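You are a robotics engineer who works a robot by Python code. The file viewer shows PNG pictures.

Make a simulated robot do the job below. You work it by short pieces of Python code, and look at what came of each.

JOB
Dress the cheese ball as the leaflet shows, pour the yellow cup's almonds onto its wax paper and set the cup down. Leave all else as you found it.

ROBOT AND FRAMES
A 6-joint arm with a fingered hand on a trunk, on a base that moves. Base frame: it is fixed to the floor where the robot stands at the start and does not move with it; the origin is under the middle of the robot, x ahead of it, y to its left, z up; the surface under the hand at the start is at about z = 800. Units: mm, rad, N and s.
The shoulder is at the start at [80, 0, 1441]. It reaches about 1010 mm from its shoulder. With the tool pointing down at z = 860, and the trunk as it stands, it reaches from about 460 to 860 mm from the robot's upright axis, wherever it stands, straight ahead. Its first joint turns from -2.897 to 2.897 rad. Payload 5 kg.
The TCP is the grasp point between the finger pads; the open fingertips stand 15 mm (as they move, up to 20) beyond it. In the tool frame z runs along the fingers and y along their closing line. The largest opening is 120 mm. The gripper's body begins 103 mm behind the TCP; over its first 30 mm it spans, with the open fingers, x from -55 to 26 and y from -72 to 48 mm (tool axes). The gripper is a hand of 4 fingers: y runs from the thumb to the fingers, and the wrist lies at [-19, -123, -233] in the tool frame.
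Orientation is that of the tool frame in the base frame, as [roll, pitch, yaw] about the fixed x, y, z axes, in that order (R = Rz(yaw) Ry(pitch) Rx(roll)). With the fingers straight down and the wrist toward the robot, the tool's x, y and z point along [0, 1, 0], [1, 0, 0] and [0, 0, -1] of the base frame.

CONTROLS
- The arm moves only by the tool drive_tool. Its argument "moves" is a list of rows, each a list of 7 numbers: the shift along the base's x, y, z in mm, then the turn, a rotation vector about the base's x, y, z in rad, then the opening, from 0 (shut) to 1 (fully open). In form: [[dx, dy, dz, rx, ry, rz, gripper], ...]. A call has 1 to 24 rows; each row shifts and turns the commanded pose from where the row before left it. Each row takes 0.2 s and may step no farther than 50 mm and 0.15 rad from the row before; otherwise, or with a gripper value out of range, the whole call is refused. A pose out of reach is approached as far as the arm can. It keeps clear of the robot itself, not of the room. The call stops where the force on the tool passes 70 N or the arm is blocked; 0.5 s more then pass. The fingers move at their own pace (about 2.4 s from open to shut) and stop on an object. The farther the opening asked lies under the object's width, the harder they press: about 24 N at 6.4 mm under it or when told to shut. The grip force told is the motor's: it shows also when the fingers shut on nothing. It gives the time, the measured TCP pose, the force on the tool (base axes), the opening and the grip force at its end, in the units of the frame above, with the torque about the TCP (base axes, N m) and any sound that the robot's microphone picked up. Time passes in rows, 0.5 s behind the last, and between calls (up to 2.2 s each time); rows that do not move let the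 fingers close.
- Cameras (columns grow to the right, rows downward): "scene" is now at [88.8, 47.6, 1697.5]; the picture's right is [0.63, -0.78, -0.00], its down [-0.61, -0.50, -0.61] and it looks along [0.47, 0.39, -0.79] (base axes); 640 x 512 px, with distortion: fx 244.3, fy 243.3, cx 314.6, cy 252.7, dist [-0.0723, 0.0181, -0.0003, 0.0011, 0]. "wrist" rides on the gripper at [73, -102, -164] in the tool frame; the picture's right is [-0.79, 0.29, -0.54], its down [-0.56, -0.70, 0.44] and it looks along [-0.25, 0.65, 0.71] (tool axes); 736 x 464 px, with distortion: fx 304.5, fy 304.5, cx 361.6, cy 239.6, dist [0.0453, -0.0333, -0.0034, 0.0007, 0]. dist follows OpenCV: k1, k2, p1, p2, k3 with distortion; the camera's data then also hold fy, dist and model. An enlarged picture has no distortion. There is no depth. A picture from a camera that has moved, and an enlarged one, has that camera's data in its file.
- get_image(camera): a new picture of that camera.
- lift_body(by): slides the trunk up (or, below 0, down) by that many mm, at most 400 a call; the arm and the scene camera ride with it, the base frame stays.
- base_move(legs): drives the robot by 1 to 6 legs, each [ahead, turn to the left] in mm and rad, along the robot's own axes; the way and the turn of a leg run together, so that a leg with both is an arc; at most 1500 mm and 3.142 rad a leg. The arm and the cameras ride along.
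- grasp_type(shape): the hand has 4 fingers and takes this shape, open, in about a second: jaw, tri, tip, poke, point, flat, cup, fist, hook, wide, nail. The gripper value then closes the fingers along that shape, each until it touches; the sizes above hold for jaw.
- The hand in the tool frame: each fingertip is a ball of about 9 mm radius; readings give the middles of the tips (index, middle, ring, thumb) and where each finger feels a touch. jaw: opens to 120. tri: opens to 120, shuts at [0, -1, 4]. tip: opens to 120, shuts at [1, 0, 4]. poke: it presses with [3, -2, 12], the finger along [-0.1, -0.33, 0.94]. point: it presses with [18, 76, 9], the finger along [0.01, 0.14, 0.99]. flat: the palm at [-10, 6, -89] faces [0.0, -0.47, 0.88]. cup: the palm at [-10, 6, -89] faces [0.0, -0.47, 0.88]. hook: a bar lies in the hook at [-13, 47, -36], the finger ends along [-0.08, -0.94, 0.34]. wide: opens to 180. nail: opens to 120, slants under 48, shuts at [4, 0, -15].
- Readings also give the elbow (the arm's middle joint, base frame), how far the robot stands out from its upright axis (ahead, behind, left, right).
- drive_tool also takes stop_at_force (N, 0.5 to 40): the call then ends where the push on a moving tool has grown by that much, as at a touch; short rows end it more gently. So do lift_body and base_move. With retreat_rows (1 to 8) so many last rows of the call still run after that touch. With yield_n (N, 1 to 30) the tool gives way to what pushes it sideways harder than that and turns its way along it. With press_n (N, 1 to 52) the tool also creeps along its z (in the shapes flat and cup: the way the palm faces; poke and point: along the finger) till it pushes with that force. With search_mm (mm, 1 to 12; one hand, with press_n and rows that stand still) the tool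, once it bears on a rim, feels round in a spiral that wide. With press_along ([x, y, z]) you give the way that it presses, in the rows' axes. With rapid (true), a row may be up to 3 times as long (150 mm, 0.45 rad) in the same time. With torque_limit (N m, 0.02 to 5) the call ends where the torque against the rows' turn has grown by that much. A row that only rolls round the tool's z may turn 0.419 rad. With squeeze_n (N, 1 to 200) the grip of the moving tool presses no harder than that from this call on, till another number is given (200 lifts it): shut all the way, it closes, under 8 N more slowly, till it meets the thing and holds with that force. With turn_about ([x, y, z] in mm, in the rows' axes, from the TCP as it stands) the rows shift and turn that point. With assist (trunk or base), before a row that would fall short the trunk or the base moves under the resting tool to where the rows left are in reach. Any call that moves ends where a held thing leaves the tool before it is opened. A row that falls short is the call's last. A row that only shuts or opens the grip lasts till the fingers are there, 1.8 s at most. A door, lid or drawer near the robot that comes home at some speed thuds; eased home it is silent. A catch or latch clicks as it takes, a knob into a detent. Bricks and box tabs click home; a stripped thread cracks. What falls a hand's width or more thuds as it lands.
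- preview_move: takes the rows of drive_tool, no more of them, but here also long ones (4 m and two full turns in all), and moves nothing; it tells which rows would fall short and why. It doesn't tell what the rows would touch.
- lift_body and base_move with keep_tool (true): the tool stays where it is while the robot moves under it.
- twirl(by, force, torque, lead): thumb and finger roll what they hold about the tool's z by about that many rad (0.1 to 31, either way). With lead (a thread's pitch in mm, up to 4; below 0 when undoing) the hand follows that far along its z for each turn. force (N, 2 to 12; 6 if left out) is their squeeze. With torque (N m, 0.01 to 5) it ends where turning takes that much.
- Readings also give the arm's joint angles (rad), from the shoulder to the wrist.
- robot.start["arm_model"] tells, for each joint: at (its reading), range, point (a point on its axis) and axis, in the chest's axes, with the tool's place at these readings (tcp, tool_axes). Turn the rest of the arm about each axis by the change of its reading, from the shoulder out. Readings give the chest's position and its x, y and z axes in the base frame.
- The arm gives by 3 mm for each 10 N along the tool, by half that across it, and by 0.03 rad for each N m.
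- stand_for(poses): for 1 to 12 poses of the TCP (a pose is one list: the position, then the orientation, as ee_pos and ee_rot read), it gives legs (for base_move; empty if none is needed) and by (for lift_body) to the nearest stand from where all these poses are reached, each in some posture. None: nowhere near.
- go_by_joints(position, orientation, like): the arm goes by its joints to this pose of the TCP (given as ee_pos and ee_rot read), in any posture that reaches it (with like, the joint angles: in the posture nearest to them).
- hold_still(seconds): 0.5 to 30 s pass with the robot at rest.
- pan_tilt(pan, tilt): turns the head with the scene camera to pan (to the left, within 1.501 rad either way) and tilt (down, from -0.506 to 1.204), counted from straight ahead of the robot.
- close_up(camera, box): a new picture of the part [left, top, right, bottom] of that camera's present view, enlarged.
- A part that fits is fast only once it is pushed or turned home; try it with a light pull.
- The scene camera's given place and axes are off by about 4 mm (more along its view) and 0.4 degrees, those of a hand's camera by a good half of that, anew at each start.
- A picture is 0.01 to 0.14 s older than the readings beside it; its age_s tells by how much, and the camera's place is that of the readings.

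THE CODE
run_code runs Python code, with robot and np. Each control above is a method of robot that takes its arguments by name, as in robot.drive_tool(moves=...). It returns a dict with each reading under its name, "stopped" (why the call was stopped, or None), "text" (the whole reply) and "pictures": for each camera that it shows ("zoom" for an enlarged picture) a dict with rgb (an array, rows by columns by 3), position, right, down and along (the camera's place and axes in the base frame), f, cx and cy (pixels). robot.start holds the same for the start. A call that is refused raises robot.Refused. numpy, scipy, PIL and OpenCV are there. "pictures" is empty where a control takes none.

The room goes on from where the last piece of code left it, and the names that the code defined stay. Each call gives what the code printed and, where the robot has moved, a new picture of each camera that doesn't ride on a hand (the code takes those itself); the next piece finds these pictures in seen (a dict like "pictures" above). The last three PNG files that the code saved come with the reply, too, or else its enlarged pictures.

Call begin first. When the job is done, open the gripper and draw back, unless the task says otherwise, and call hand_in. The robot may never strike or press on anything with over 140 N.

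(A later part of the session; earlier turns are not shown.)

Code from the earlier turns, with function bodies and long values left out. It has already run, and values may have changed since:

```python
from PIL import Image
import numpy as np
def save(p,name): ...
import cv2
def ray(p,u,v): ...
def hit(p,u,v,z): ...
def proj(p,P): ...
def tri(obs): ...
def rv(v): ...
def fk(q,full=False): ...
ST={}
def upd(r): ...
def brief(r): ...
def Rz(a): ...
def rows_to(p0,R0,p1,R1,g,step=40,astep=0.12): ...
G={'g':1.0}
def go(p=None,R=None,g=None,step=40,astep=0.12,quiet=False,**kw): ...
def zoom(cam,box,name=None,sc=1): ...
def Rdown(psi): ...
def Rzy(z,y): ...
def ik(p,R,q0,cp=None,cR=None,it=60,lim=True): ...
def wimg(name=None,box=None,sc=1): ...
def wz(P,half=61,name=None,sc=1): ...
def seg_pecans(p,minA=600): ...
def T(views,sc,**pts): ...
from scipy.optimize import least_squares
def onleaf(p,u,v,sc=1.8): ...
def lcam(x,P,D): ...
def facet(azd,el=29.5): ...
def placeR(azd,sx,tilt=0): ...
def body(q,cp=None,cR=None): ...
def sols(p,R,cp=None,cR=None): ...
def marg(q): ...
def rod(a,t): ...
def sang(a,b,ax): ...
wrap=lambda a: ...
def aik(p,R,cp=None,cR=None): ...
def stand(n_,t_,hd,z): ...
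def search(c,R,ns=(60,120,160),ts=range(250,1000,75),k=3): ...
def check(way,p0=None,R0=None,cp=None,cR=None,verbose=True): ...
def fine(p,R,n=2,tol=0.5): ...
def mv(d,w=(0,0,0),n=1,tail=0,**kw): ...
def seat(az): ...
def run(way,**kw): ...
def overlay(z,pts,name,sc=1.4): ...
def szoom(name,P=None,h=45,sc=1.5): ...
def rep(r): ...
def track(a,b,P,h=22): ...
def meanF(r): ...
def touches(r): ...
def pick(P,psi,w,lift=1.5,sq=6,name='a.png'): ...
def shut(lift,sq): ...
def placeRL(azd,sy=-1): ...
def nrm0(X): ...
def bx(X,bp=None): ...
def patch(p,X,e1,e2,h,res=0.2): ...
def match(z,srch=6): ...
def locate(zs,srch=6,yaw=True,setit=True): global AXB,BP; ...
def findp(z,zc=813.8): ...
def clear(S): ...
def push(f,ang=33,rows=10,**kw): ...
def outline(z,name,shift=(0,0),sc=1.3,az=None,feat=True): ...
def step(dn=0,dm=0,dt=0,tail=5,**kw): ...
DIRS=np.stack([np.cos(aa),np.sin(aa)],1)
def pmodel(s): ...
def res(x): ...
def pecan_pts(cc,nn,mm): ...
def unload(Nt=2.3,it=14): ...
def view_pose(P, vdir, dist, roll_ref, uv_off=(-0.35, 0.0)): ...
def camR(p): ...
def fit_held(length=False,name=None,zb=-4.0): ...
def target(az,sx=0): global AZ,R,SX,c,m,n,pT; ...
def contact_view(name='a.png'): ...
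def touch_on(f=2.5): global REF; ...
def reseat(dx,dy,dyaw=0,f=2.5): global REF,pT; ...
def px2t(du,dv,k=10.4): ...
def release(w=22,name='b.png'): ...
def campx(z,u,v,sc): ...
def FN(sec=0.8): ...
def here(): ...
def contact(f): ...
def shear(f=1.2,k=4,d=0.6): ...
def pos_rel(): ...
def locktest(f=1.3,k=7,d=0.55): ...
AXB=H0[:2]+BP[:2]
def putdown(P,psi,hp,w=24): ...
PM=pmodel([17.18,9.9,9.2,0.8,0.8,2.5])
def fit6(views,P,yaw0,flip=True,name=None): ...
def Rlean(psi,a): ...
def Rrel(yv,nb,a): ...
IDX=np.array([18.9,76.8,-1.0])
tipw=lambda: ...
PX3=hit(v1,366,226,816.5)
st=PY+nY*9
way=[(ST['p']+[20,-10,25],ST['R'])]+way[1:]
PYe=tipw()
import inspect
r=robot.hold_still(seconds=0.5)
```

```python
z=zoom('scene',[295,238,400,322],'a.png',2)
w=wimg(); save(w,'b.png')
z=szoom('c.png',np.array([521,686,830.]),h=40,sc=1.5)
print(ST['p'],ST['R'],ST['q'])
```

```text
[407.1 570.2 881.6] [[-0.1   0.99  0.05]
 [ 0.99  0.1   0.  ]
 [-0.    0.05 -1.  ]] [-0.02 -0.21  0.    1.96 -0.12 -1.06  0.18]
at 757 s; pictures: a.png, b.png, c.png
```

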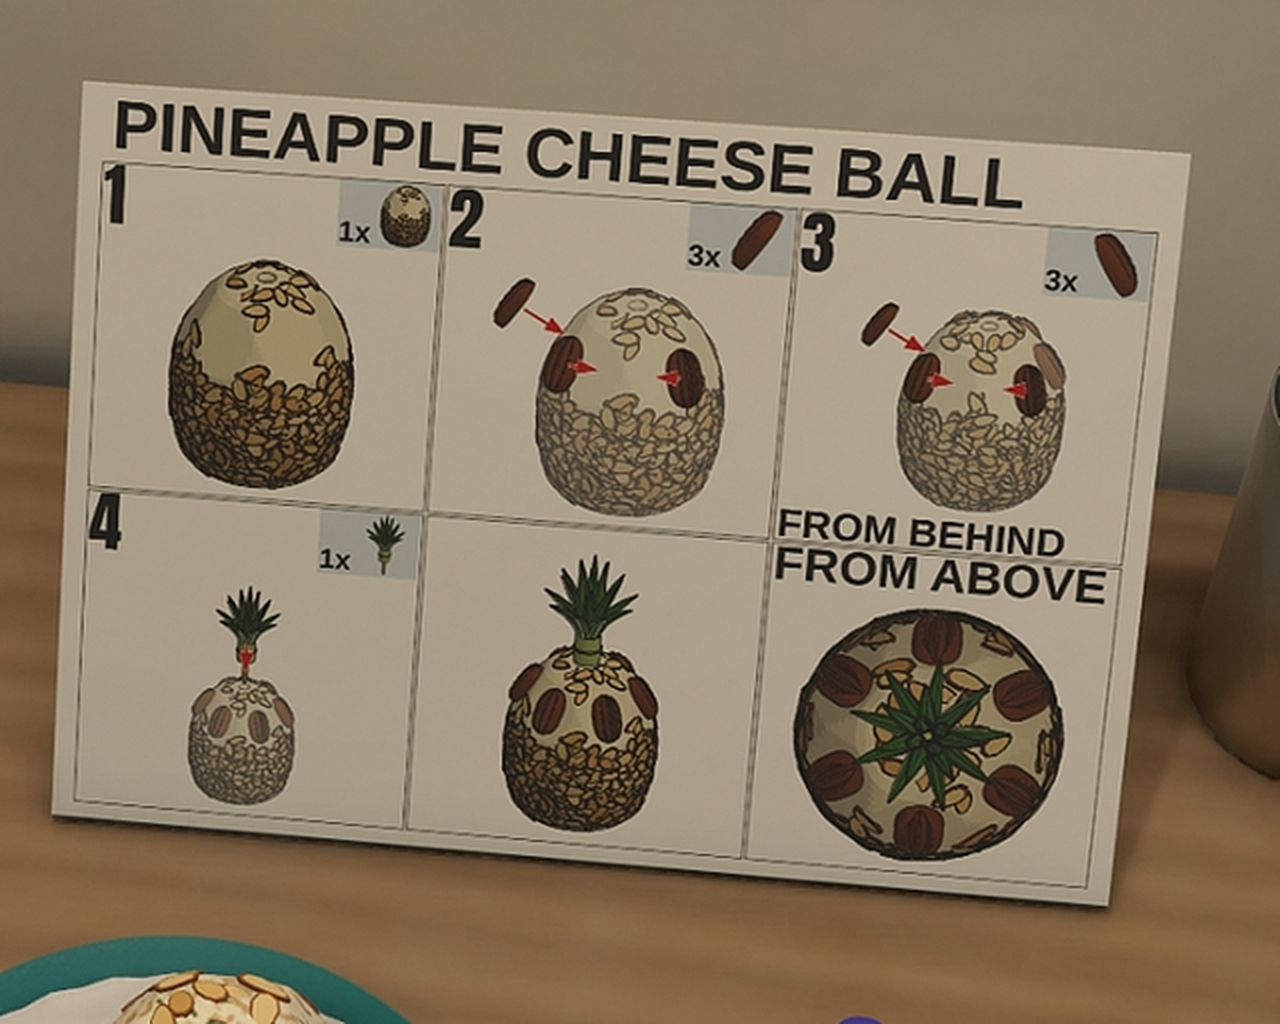

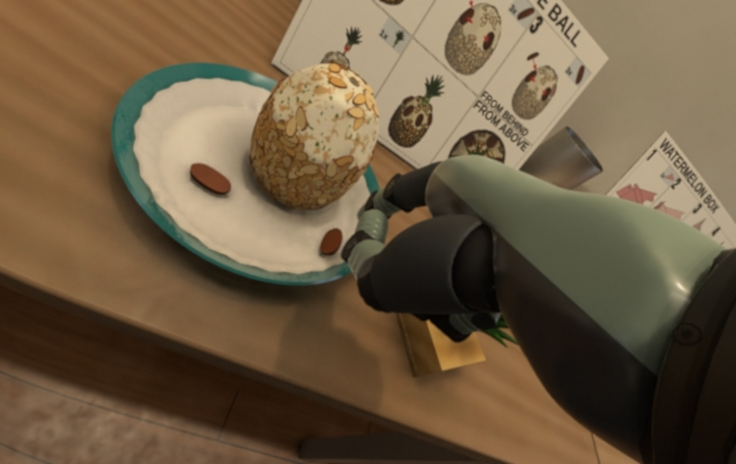

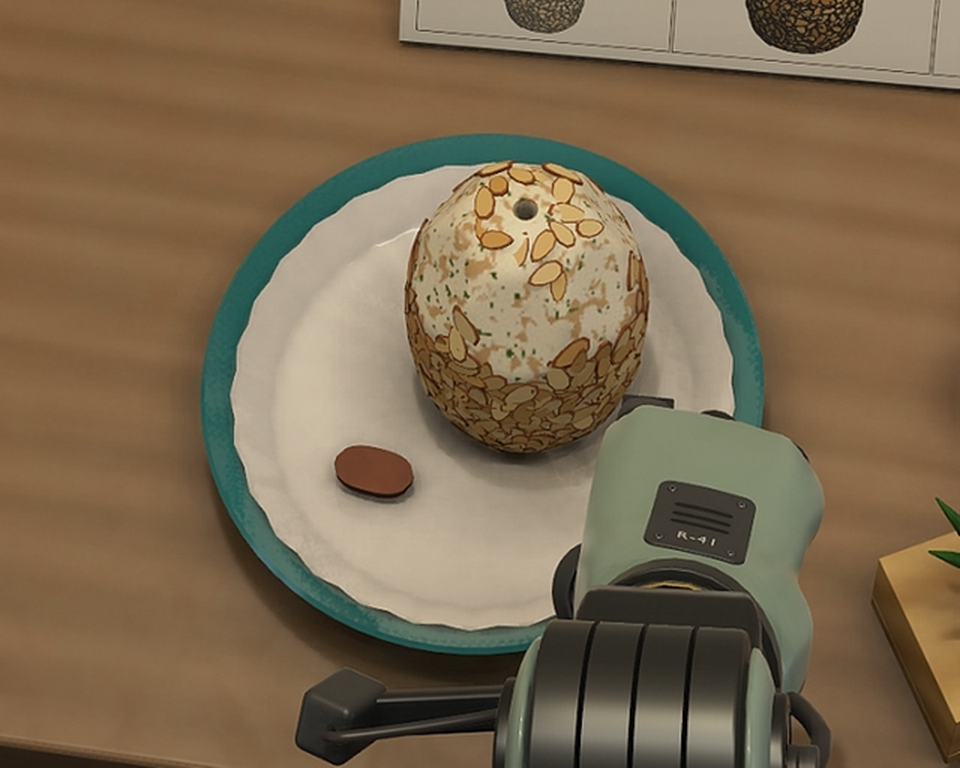

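```python
za=wz(np.array([507,598,816.]),61,'a.png',1)
p0=ST['p'].copy()
go(p0+[-30,-70,20],quiet=True)
zb=wz(np.array([507,598,816.]),61,'b.png',1)
zs=szoom('c.png',np.array([507,598,816.]),h=20,sc=1)
```

```text
t 757.9 stop None pos [382.7, 519.8, 900.0] rot [3.091, 0.002, 1.676] F [0.1, 0.0, 0.1] open 0.0 gf 0.1 q [0.148, -0.29, 0.0, 2.072, 0.007, -1.086, -0.014]
    out of reach, approached as far as the arm can: row 2 (row 2: the arm would meet the robot's body; short by 20.0 mm and 0.0 rad)
    joints allow a turn about the tool's z of: [1.571, -1.745]
at 758 s; pictures: scene, a.png, b.png, c.png
```

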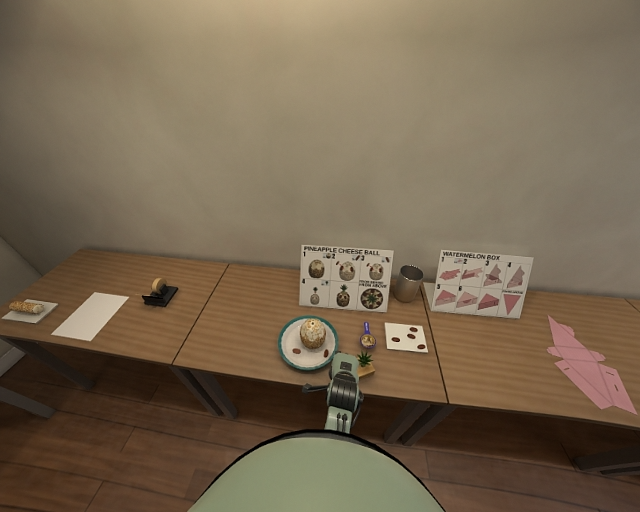

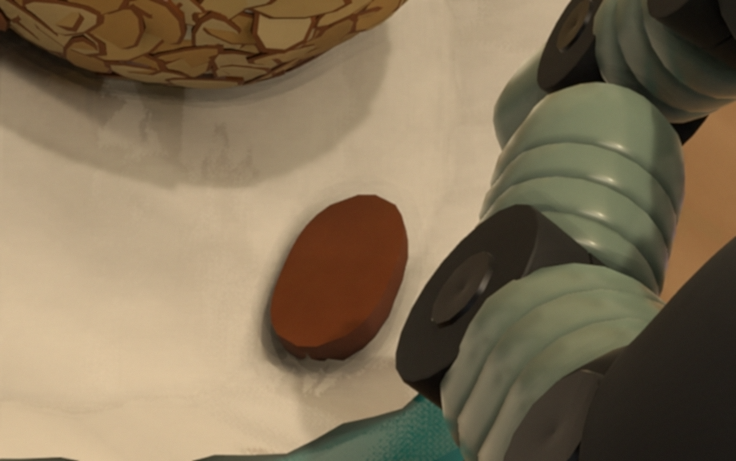

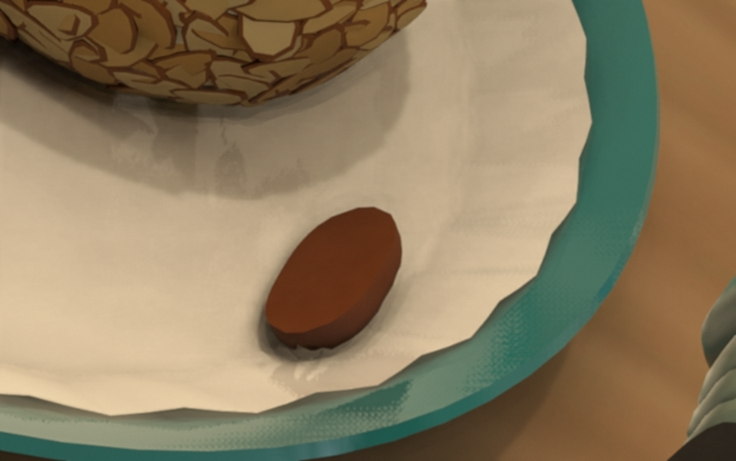

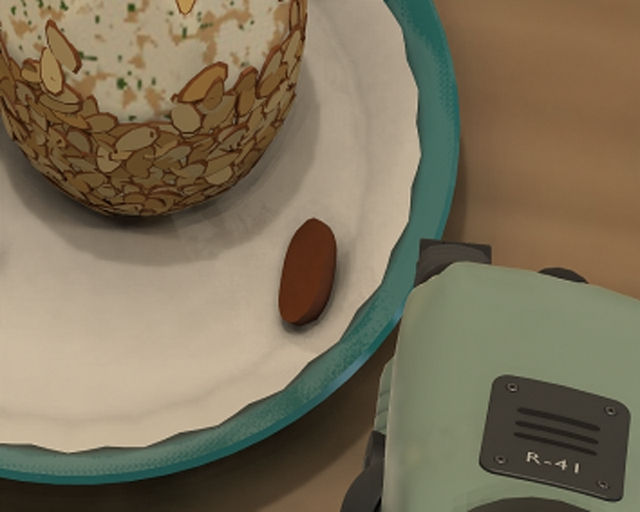

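```python
o=T([za,zb,zs],1,far=[(370,196),(373,208),(313,219)],near=[(303,347),(295,334),(292,322)],ctr=[(338,270),(333,270),(304,270)])
```

```text
far [519.92 600.89 809.6 ] [0.6, 0.74, 1.28]
near [483.35 596.23 809.7 ] [0.73, 1.2, 1.91]
ctr [502.22 598.43 808.55] [0.84, 0.83, 1.45]
at 758 s; pictures: none, as the robot has not moved
```

```python
way=[(np.array([420,560,960.]),Rdown(0.2)),(np.array([480,640,1020.]),Rdown(0.2))]
print(check(way))
run(way)
zc=wz(np.array([503,598,816.]),61,'a.png',1)
zd=wz(np.array([464,716,816.]),61,'b.png',1)
for vs in ([za,zb,zs,zc],[za,zb,zc],[zb,zs,zc]):
    PY,RY=fit6(vs,np.array([502,600,817.]),0.1)
zt=wz(np.r_[AXB,900.],110,'c.png',1); locate([zt])
```

```text
seg [420. 560. 960.] marg 0.45 jump 0.02 {'leaf': 328, 'ball': 111, 'crown': 46, 'tin': 465, 'table': 123} [ 0.07 -0.11  0.    2.12  0.02 -1.36 -0.03]
  seg [ 480.  640. 1020.] marg 0.45 jump 0.02 {'leaf': 289, 'ball': 106, 'crown': 101, 'tin': 463, 'table': 177} [-0.1   0.13  0.    2.03 -0.09 -1.52  0.12]
True
base centre [494.74 598.97 817.38] long [ 0.99  0.16 -0.04] dome dir [ 0.09 -0.74 -0.67] rms 0.95 [ 1.89  2.23 -0.15 -7.08 -1.85 11.37  1.57  0.44]
base centre [493.97 599.05 817.77] long [ 0.99  0.16 -0.05] dome dir [ 0.09 -0.75 -0.66] rms 0.99 [ 0.94  3.81 -1.6  -6.17 -0.1   3.42]
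base centre [494.52 598.73 817.6 ] long [ 0.99  0.16 -0.04] dome dir [ 0.09 -0.74 -0.67] rms 0.88 [ 0.87 -6.25 -1.31 11.85  2.3   1.98]
ball [ 22.51 -13.51] yaw deg 1.5 n 23 ['hole', 'A', 'B', 'C', 'D', 'E', 'F', 'G', 'H', 'I', 'J', 'K', 'L', 'M1', 'M2', 'M3', 'M4', 'M5', 'M6', 'M7', 'M9', 'M10', 'M14'] med res 0.07
at 760 s; pictures: scene, a.png, b.png, c.png
```

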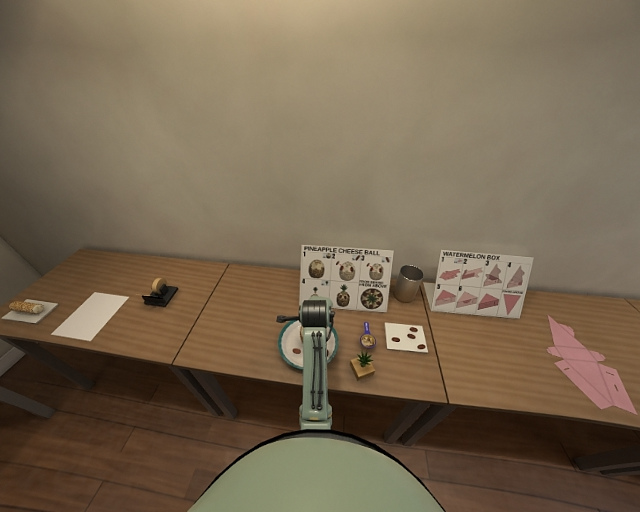

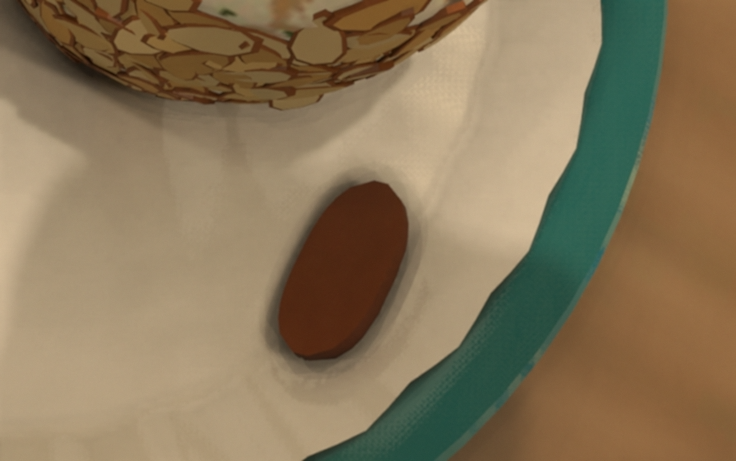

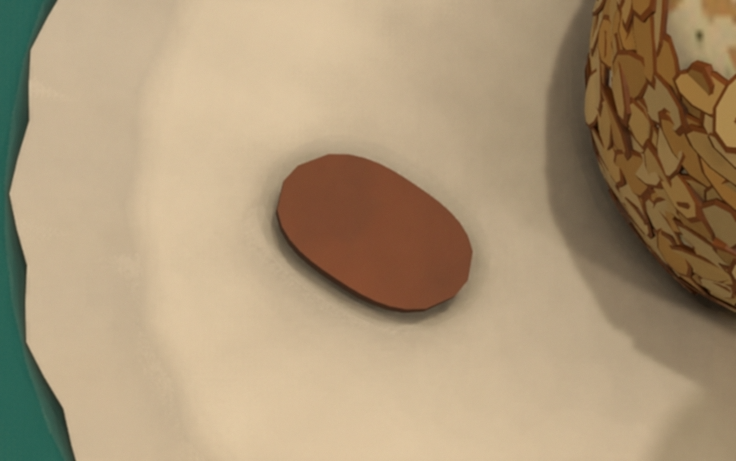

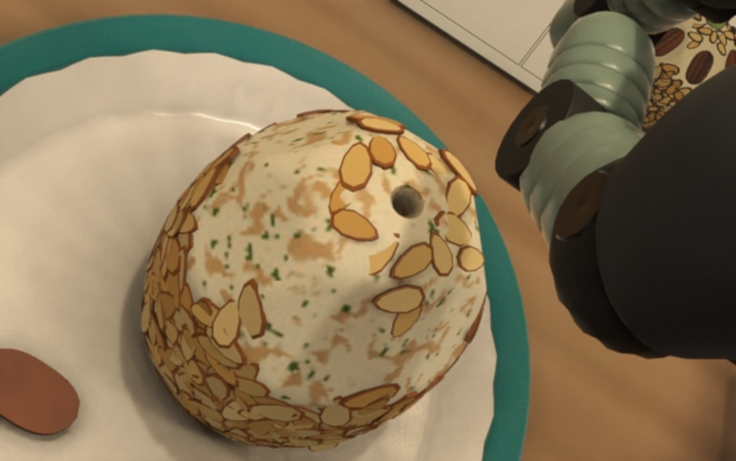

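```python
R=Rdown(0.1)
edge=PY+9.5*np.array([0.1,-0.66,0.74]); print(edge)
tip0=np.array([edge[0],edge[1]+0.5,850.])
way=[(np.array([420,570,960.]),R),(tip0+[0,0,30]-R@IDX,R),(tip0-R@IDX,R)]
print(check(way))
run(way,step=25)
print(tipw())
d=tip0-tipw(); d[2]=-8; mv(d,n=2,tail=2); print(tipw())
z=wz(PY,61,'a.png',1); szoom('b.png',PY,h=20,sc=1)
```

```text
[495.47 592.46 824.63]
  seg [420. 570. 960.] marg 0.45 jump 0.02 {'leaf': 287, 'ball': 103, 'crown': 105, 'tin': 465, 'table': 176} [-0.   -0.11  0.    2.12 -0.09 -1.37  0.13]
  seg [420.94 566.48 879.  ] marg 0.45 jump 0.02 {'leaf': 287, 'ball': 59, 'crown': 46, 'tin': 455, 'table': 95} [ 0.01 -0.15  0.    1.91 -0.09 -1.12  0.14]
  seg [420.94 566.48 849.  ] marg 0.65 jump 0.01 {'leaf': 276, 'ball': 50, 'crown': 34, 'tin': 453, 'table': 65} [ 0.01 -0.15  0.    1.83 -0.09 -1.04  0.15]
True
[494.75 593.41 849.33]
[495.45 593.11 840.58]
at 765 s; pictures: scene, a.png, b.png
```

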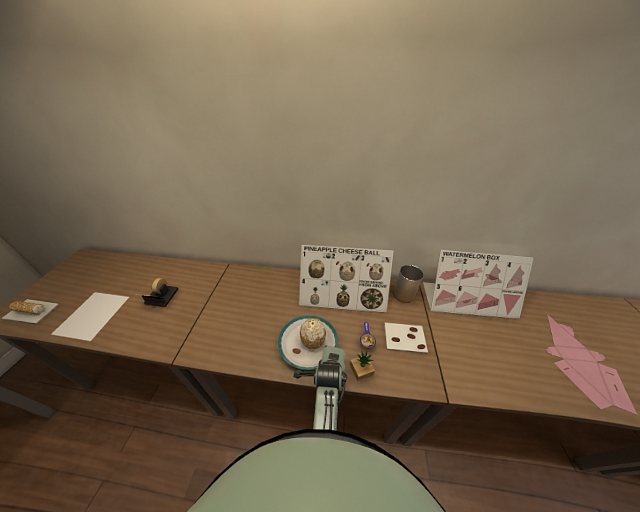

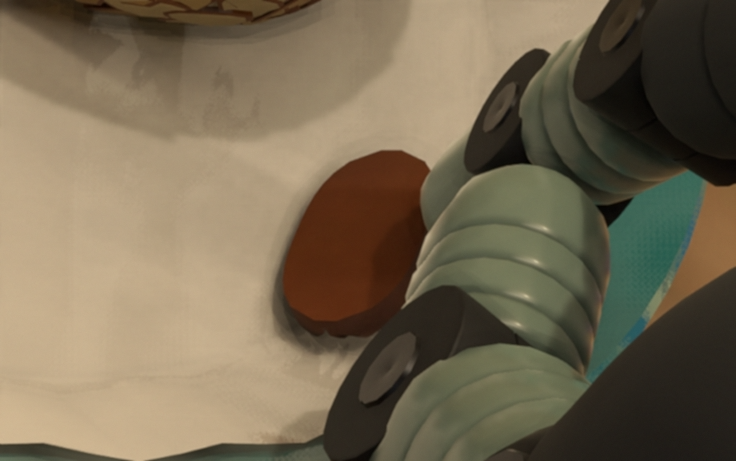

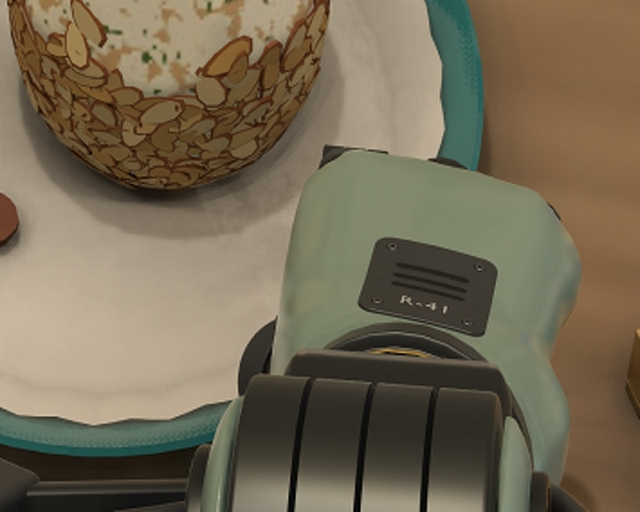

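```python
def mosaic(ims,name,cols=2,sc=1.0):
    ims=[np.asarray(i['rgb'] if isinstance(i,dict) else i).astype('uint8') for i in ims]
    h=max(i.shape[0] for i in ims); w=max(i.shape[1] for i in ims); rows=(len(ims)+cols-1)//cols
    M=np.zeros((rows*h,cols*w,3),'uint8')
    for k,i in enumerate(ims): M[k//cols*h:k//cols*h+i.shape[0],k%cols*w:k%cols*w+i.shape[1]]=i
    im=Image.fromarray(M)
    if sc!=1: im=im.resize((int(im.width*sc),int(im.height*sc)),Image.LANCZOS)
    im.save(name)
ims=[]
mv([0,-1.0,-4],n=2,stop_at_force=2)
for k in range(4):
    upd(robot.drive_tool(moves=[[0,0,0,0,0,0,G['g']]]*8,press_n=1.5,press_along=[0,0,-1])); r=upd(robot.hold_still(seconds=0.6))
    print(tipw(),meanF(r),touches(r))
    if meanF(r)[2]>0.9: break
ims.append(wz(PY,61))
for k in range(3):
    r=mv([-0.8,4,0],n=2,tail=2,press_n=1.5,press_along=[0,0,-1]); print(tipw(),meanF(r),touches(r),r['stopped'])
    ims.append(wz(PY,61))
mosaic(ims,'a.png',2,0.8)
```

```text
[495.82 592.   832.5 ] [ 0.21 -0.38  0.74] ['touch: [[20.7, 77.8, 7.2], -, -, -]']
[495.52 591.7  828.14] [-0.34 -0.28 -0.24] []
[496.39 591.17 824.07] [-0.01 -0.24  1.68] ['touch: [[22.3, 81.7, 6.8], -, -, -]']
[495.09 594.17 824.61] [-0.01 -0.12  1.44] ['touch: [[23.5, 82.1, 7.1], -, -, -]'] None
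[493.59 599.27 824.71] [-0.28 -0.92  1.07] ['touch: [[22.1, 81.2, 8.1], -, -, -]'] None
[494.49 603.07 825.37] [ 0.14 -0.27  1.77] ['touch: [[22.6, 80.5, 7.7], -, -, -]'] None
at 777 s; pictures: scene, a.png
```

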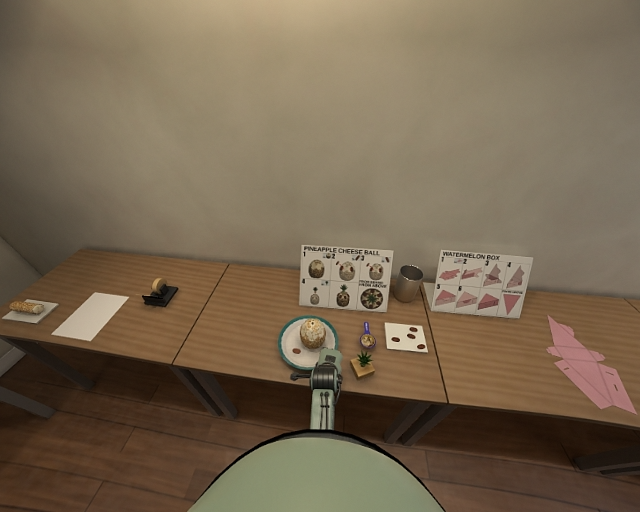

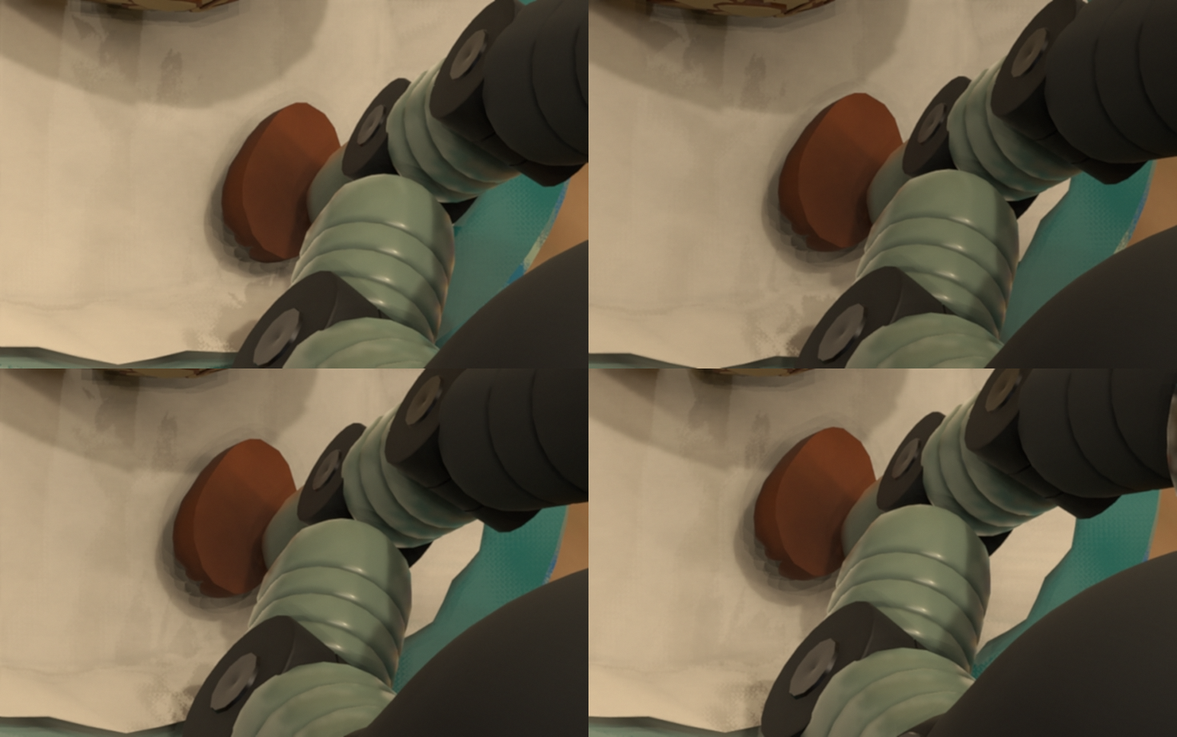

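```python
ims=[]
for k in range(8):
    r=mv([-2.3,4.4,0],n=2,tail=2,press_n=1.5,press_along=[0,0,-1]); print(tipw(),meanF(r),touches(r),r['stopped'])
    if k%2==1: ims.append(wz(tipw()-[0,0,8],61))
    if tipw()[2]<819: break
mosaic(ims,'a.png',2,0.8)
```

```text
[491.19 607.87 824.21] [-0.25 -0.45  1.57] ['touch: [[23.0, 83.1, 7.2], -, -, -]'] None
[489.74 610.22 824.37] [ 0.1  -0.72  2.07] ['touch: [[22.5, 78.8, 7.3], -, -, -]'] None
[487.19 615.67 825.01] [ 0.29 -0.6   1.9 ] ['touch: [[22.9, 78.2, 6.5], -, -, -]'] None
[484.99 620.57 824.11] [ 0.06 -0.31  1.03] ['touch: [[24.9, 82.8, 6.2], -, -, -]'] None
[484.37 624.45 821.66] [0.12 0.23 0.06] [] None
[481.2  628.57 818.37] [-0.01  0.24 -0.07] [] None
at 784 s; pictures: scene, a.png
```

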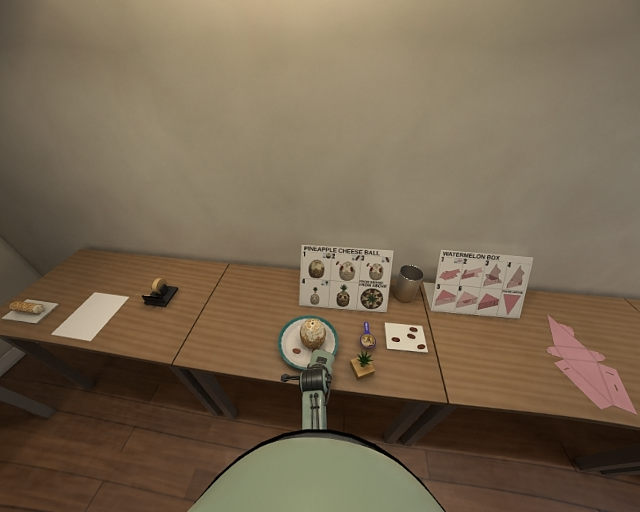

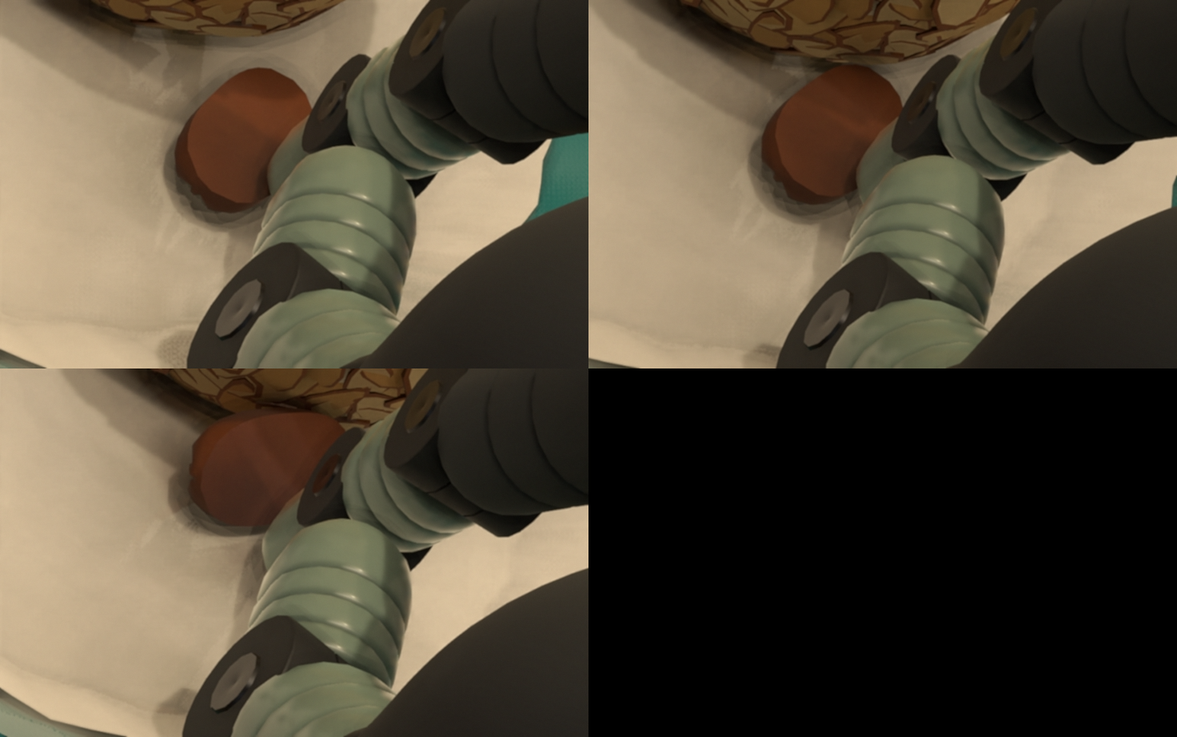

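```python
mv([-3,-4,4],n=2); mv([0,0,40],n=3); 
go(np.array([420,560,920.]),Rdown(0.1),quiet=True)
P0=np.array([488,644,816.])
za=wz(P0,61,'a.png',1)
run([(np.array([480,640,1020.]),Rdown(0.2))])
zc=wz(P0,61,'b.png',1); zd=wz(PX3,61)
print(findp(za,816.3),findp(zc,816.3),findp(zd,816.3))
PY,RY=fit6([za,zc],P0,-0.3)
```

```text
(array([466.31, 714.06, 816.3 ]), 5.027756690979004) [20.5 35.5]
[] [] [(array([466.31, 714.06, 816.3 ]), 5.027756690979004)]
base centre [494.7  640.49 811.88] long [ 0.84 -0.54  0.08] dome dir [ 0.16  0.09 -0.98] rms 4.09 [  0.11   0.96  -0.94 -11.69]
at 788 s; pictures: scene, a.png, b.png
```

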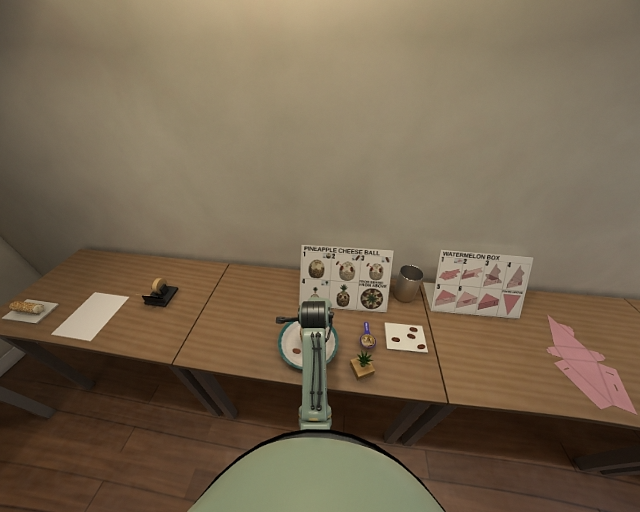

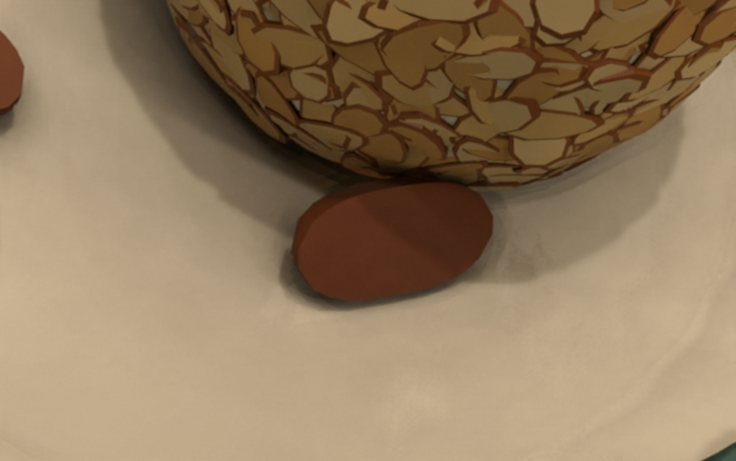

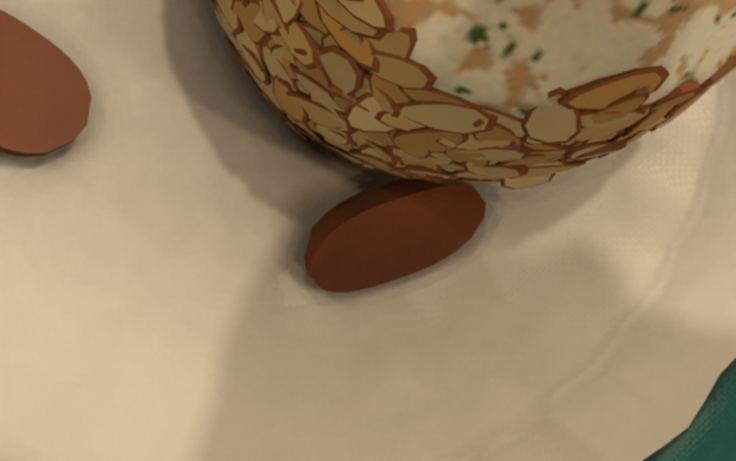

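```python
def pmask(v,k=15,th=0.58):
    im=cv2.GaussianBlur(v['rgb'].astype('float32'),(0,0),1.0); msk=((im[...,1]/(im[...,0]+1)<th)&(im[...,0]>10)).astype('uint8')
    return cv2.morphologyEx(msk,cv2.MORPH_OPEN,cv2.getStructuringElement(cv2.MORPH_ELLIPSE,(k,k)))
def fit7(views,P,R0,k=25,th=0.58,name=None,wt=0.3):
    sups=[];Cs=[]
    for v in views:
        uv=proj(v,P)[0]; msk=pmask(v,k,th)
        cs,_=cv2.findContours(msk,cv2.RETR_EXTERNAL,cv2.CHAIN_APPROX_NONE); cs=[c_ for c_ in cs if cv2.contourArea(c_)>1500]
        C=min(cs,key=lambda c_:np.linalg.norm(c_[:,0].mean(0)-uv))[:,0].astype(float); Cs.append(C); sups.append((C@DIRS.T).max(0)+0.8)
    def f(x):
        Q=x[:3]+PM@(rv(x[3:6])@R0).T; o=[]
        for i,(v,s_) in enumerate(zip(views,sups)): o.append((proj(v,Q)@DIRS.T).max(0)-s_-DIRS@x[6+2*i:8+2*i])
        return np.r_[np.concatenate(o),wt*x[6:]]
    s=least_squares(f,np.r_[P,0.01,0.01,0.01,np.zeros(2*len(views))],x_scale=np.r_[1,1,1,.05,.05,.05,np.ones(2*len(views))],loss='soft_l1',f_scale=2); Rr=rv(s.x[3:6])@R0
    print('base centre',s.x[:3],'long',Rr[:,0],'dome dir',Rr[:,2],'rms',np.sqrt(np.mean(s.fun**2)).round(2),s.x[6:],'lowest z',(s.x[:3]+PM@Rr.T)[:,2].min().round(1))
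    if name:
        ims=[]
        for i,v in enumerate(views):
            im=v['rgb'].copy().astype('uint8'); h=cv2.convexHull((proj(v,s.x[:3]+PM@Rr.T)-s.x[6+2*i:8+2*i]).astype('float32')); cv2.polylines(im,[h.astype('int32')],True,(0,255,0),1); cv2.polylines(im,[Cs[i].astype('int32')],True,(0,0,255),1); ims.append(im)
        mosaic(ims,name,2,0.8)
    return s.x[:3],Rr
FL=np.diag([1,-1,-1.])
zs=szoom(None,P0,h=20)
for t in (-0.7,0.7):
    PY,RY=fit7([za,zc],np.array([492,640,815.]),Rz(-0.55)@rv(np.array([t,0,0]))@FL,name='a.png' if t>0 else 'b.png')
```

```text
base centre [497.9  640.55 805.75] long [ 0.82 -0.55  0.15] dome dir [ 0.19  0.02 -0.98] rms 2.89 [ -0.21   2.46  -0.59 -20.1 ] lowest z 795.7
base centre [491.53 638.28 815.05] long [ 0.82 -0.57 -0.  ] dome dir [ 0.44  0.64 -0.63] rms 1.89 [ 2.45  0.55 -0.57 -1.99] lowest z 804.2
at 788 s; pictures: b.png, a.png
```

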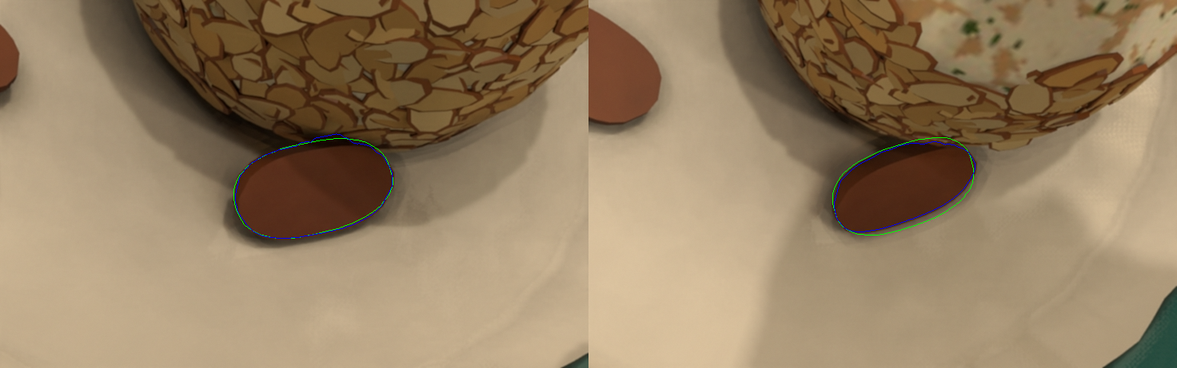

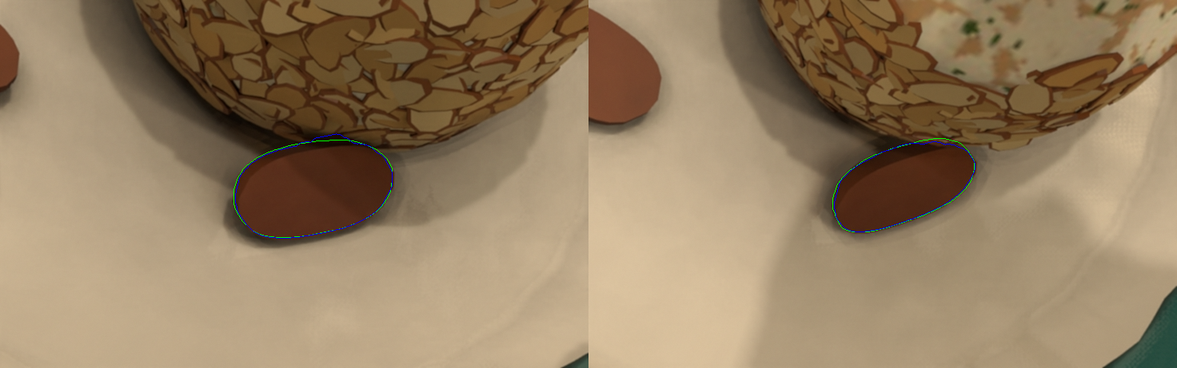

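```python
r=upd(robot.grasp_type(shape='tip')); print(r['fingertips'])
G['g']=32/120; r=upd(robot.drive_tool(moves=[[0,0,0,0,0,0,G['g']]]*2,squeeze_n=6)); print(r['fingertips'],r['opening'])
save(wimg(),'a.png')
zd=wz(PX3,61)
run([(np.array([470,720,960.]),Rdown(0.2))]); ze=wz(PX3,61)
PX,RX=fit7([zd,ze,szoom(None,PX3,h=20)],np.array([466,714,816.]),Rz(1.7)@FL,name='b.png')
print(ST['cp'])
```

```text
[[-0.3, 69.6, 2.9], [-11.0, -4.6, -56.7], [-33.4, -8.7, -65.5], [1.0, -66.0, 3.8]]
[[0.6, 26.2, 4.7], [-12.2, -3.5, -55.9], [-32.4, -8.6, -64.5], [-0.2, -26.1, 4.6]] 29.3
base centre [509.38 628.66 752.57] long [ 0.28 -0.24 -0.93] dome dir [ 0.35 -0.88  0.33] rms 12.14 [ 73.09   1.7   -1.2  -18.68  55.45  60.42] lowest z 736.4
[ -88.3  442.3 1493.8]
at 793 s; pictures: scene, a.png, b.png
```

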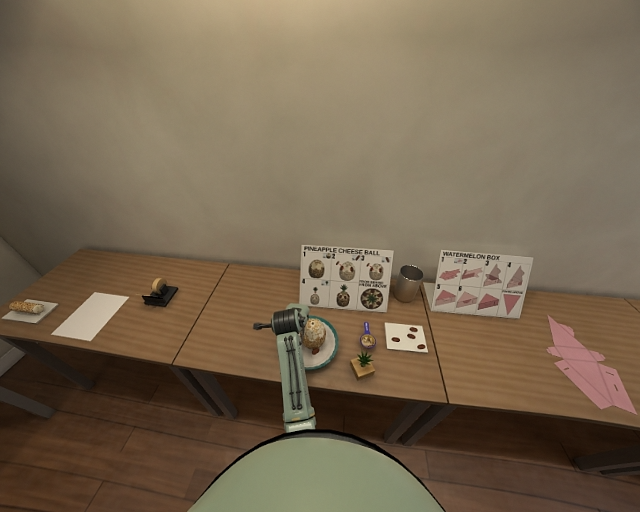

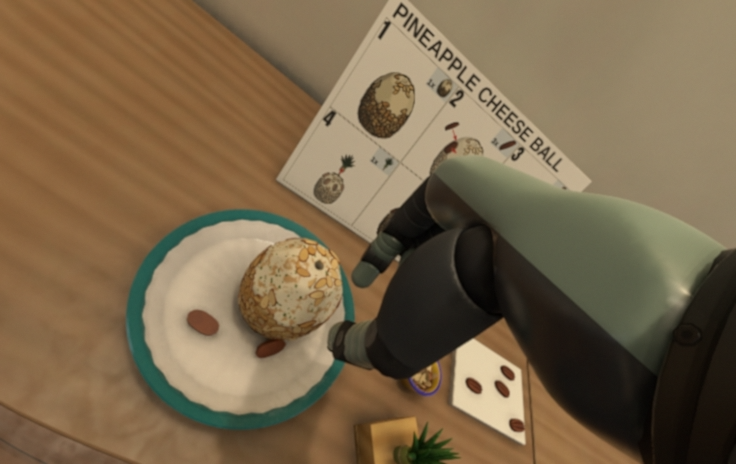

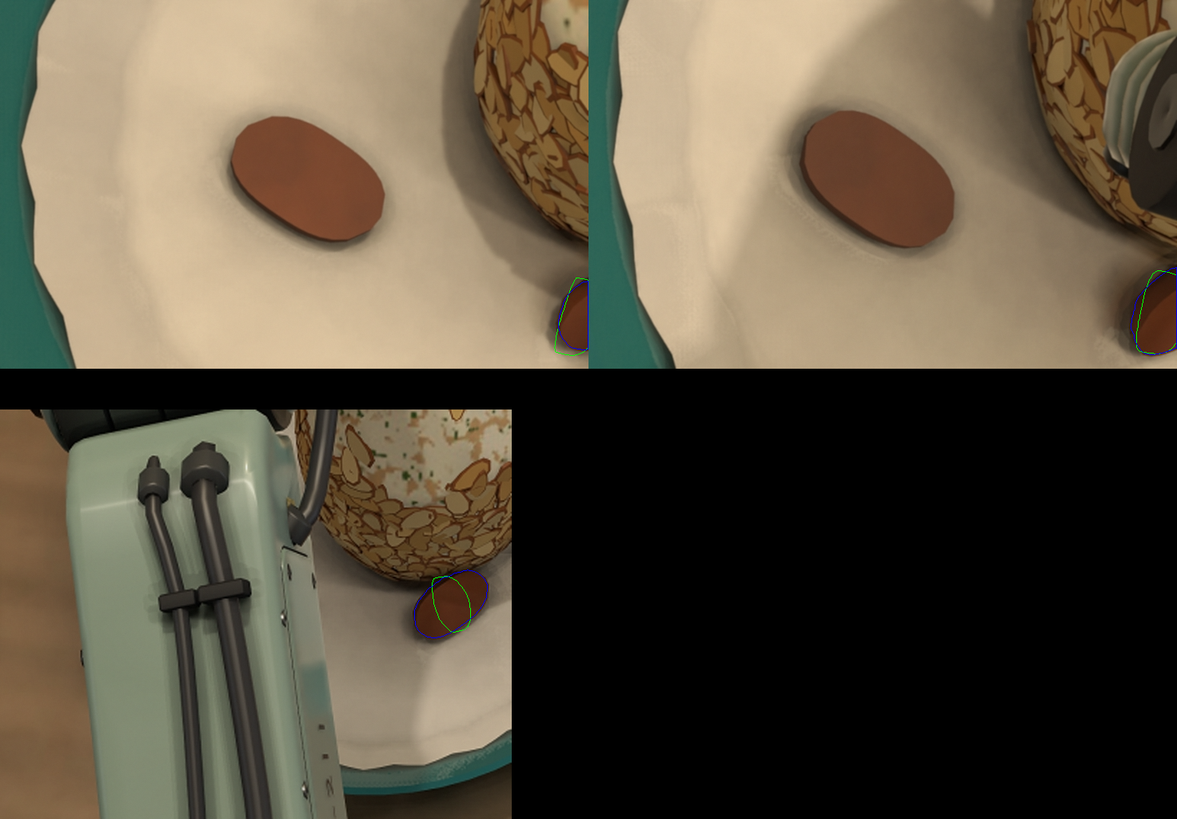

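```python
PX,RX=fit7([zd,ze],np.array([466,714,816.]),Rz(1.7)@FL,th=0.66,k=15,name='b.png')
findp(zd,816.3); findp(ze,816.3)
TIP=np.array([0,0,5.])
for cz in (1340,1360,1380,1400):
    cp=ST['cp'].copy(); cp[2]=cz; print('chest',cz)
    for nm,P,Rr in [('pickX',np.array([465,715,818.]),Rlean(np.radians(10),np.radians(50))),('rel',np.array([690,335,831.]),Rlean(-0.5,np.radians(-62))),('rel2',np.array([700,345,831.]),Rlean(-0.3,np.radians(-66)))]:
        s=aik(P-Rr@TIP,Rr,cp,ST['cR'])
        if s: print('  ',nm,s[0],round(marg(s[0]),2),clear(body(s[0],cp,ST['cR'])))
        else: print('  ',nm,None)
```

```text
base centre [467.12 715.35 814.51] long [-0.09  1.   -0.03] dome dir [-0.12 -0.04 -0.99] rms 1.11 [-7.44 -1.34  7.51 -0.34] lowest z 805.1
(array([466.34, 714.15, 816.3 ]), 5.025976181030273) [20.5 35.4]
chest 1340
   pickX [-0.65  0.34  0.    1.39 -1.03 -1.6   0.3 ] 0.41 {'leaf': 185, 'ball': 15, 'crown': 239, 'tin': 544, 'table': 25}
   rel [ 0.73  0.47  0.    1.02  1.14 -0.88 -0.09] 0.98 {'leaf': 143, 'ball': 286, 'crown': 125, 'tin': 173, 'table': 10}
   rel2 [ 0.75  0.71  0.    0.53  1.38 -1.03 -0.45] 0.5 {'leaf': 120, 'ball': 292, 'crown': 137, 'tin': 147, 'table': 5}
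chest 1360
   pickX [-0.65  0.34  0.    1.33 -1.03 -1.57  0.35] 0.44 {'leaf': 185, 'ball': 15, 'crown': 239, 'tin': 544, 'table': 25}
   rel [ 0.73  0.48  0.    0.93  1.2  -0.85 -0.18] 0.9 {'leaf': 143, 'ball': 286, 'crown': 125, 'tin': 173, 'table': 10}
   rel2 None
chest 1380
   pickX [-0.65  0.34  0.    1.27 -1.03 -1.54  0.4 ] 0.47 {'leaf': 185, 'ball': 15, 'crown': 239, 'tin': 544, 'table': 25}
   rel [ 0.73  0.51  0.    0.83  1.26 -0.82 -0.28] 0.79 {'leaf': 143, 'ball': 286, 'crown': 125, 'tin': 173, 'table': 10}
   rel2 None
chest 1400
   pickX [-0.65  0.35  0.    1.2  -1.03 -1.51  0.45] 0.5 {'leaf': 185, 'ball': 15, 'crown': 239, 'tin': 544, 'table': 25}
   rel [ 0.73  0.54  0.    0.7   1.35 -0.8  -0.4 ] 0.67 {'leaf': 143, 'ball': 286, 'crown': 125, 'tin': 173, 'table': 10}
   rel2 None
at 793 s; pictures: b.png
```

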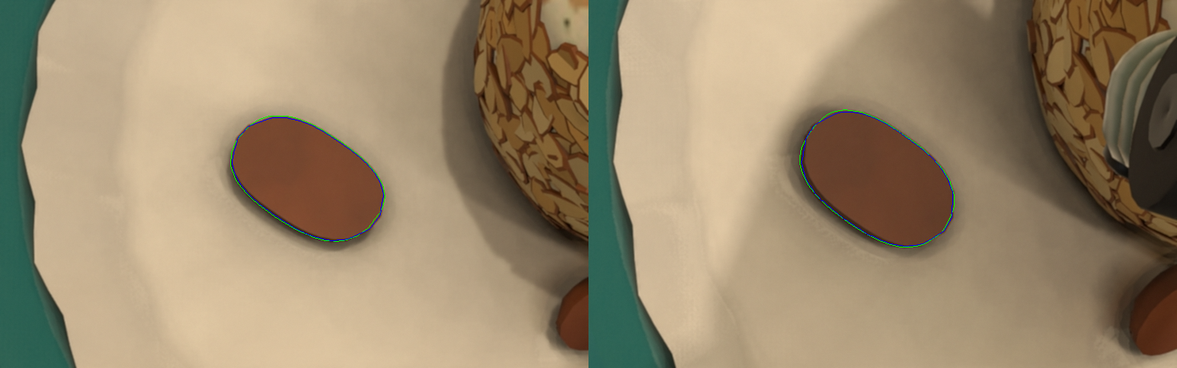

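```python
run([(np.array([470,730,1080.]),Rdown(0.2))])
r=upd(robot.lift_body(by=-130)); print(ST['p'],ST['cp'])
PX=np.array([466,714.3,816.3]); RA=Rlean(np.radians(7),np.radians(48))
way=[(PX+[0,10,130]-RA@TIP,RA),(PX+[0,0,35]-RA@TIP,RA)]
ok=check(way+[(PX+[0,0,2]-RA@TIP,RA)]); print(ok)
if ok:
    run(way,step=25,astep=0.1); 
    save(wimg(),'a.png'); szoom('b.png',PX,h=30)
print(ST['p']+ST['R']@TIP)
```

```text
[468.  729.2 947.5] [ -88.1  442.  1366.2]
  seg [465.55 727.99 949.65] marg 0.23 jump 0.06 {'leaf': 238, 'ball': 55, 'crown': 225, 'tin': 514, 'table': 155} [-0.65  0.43  0.    1.57 -1.04 -1.78  0.11]
  seg [465.55 717.99 854.65] marg 0.23 jump 0.01 {'leaf': 194, 'ball': 15, 'crown': 236, 'tin': 539, 'table': 60} [-0.63  0.36  0.    1.39 -1.01 -1.64  0.32]
  seg [465.55 717.99 821.65] marg 0.37 jump 0.01 {'leaf': 183, 'ball': 9, 'crown': 234, 'tin': 539, 'table': 27} [-0.63  0.36  0.    1.3  -1.01 -1.59  0.4 ]
True
[463.64 714.91 849.66]
at 799 s; pictures: scene, a.png, b.png
```

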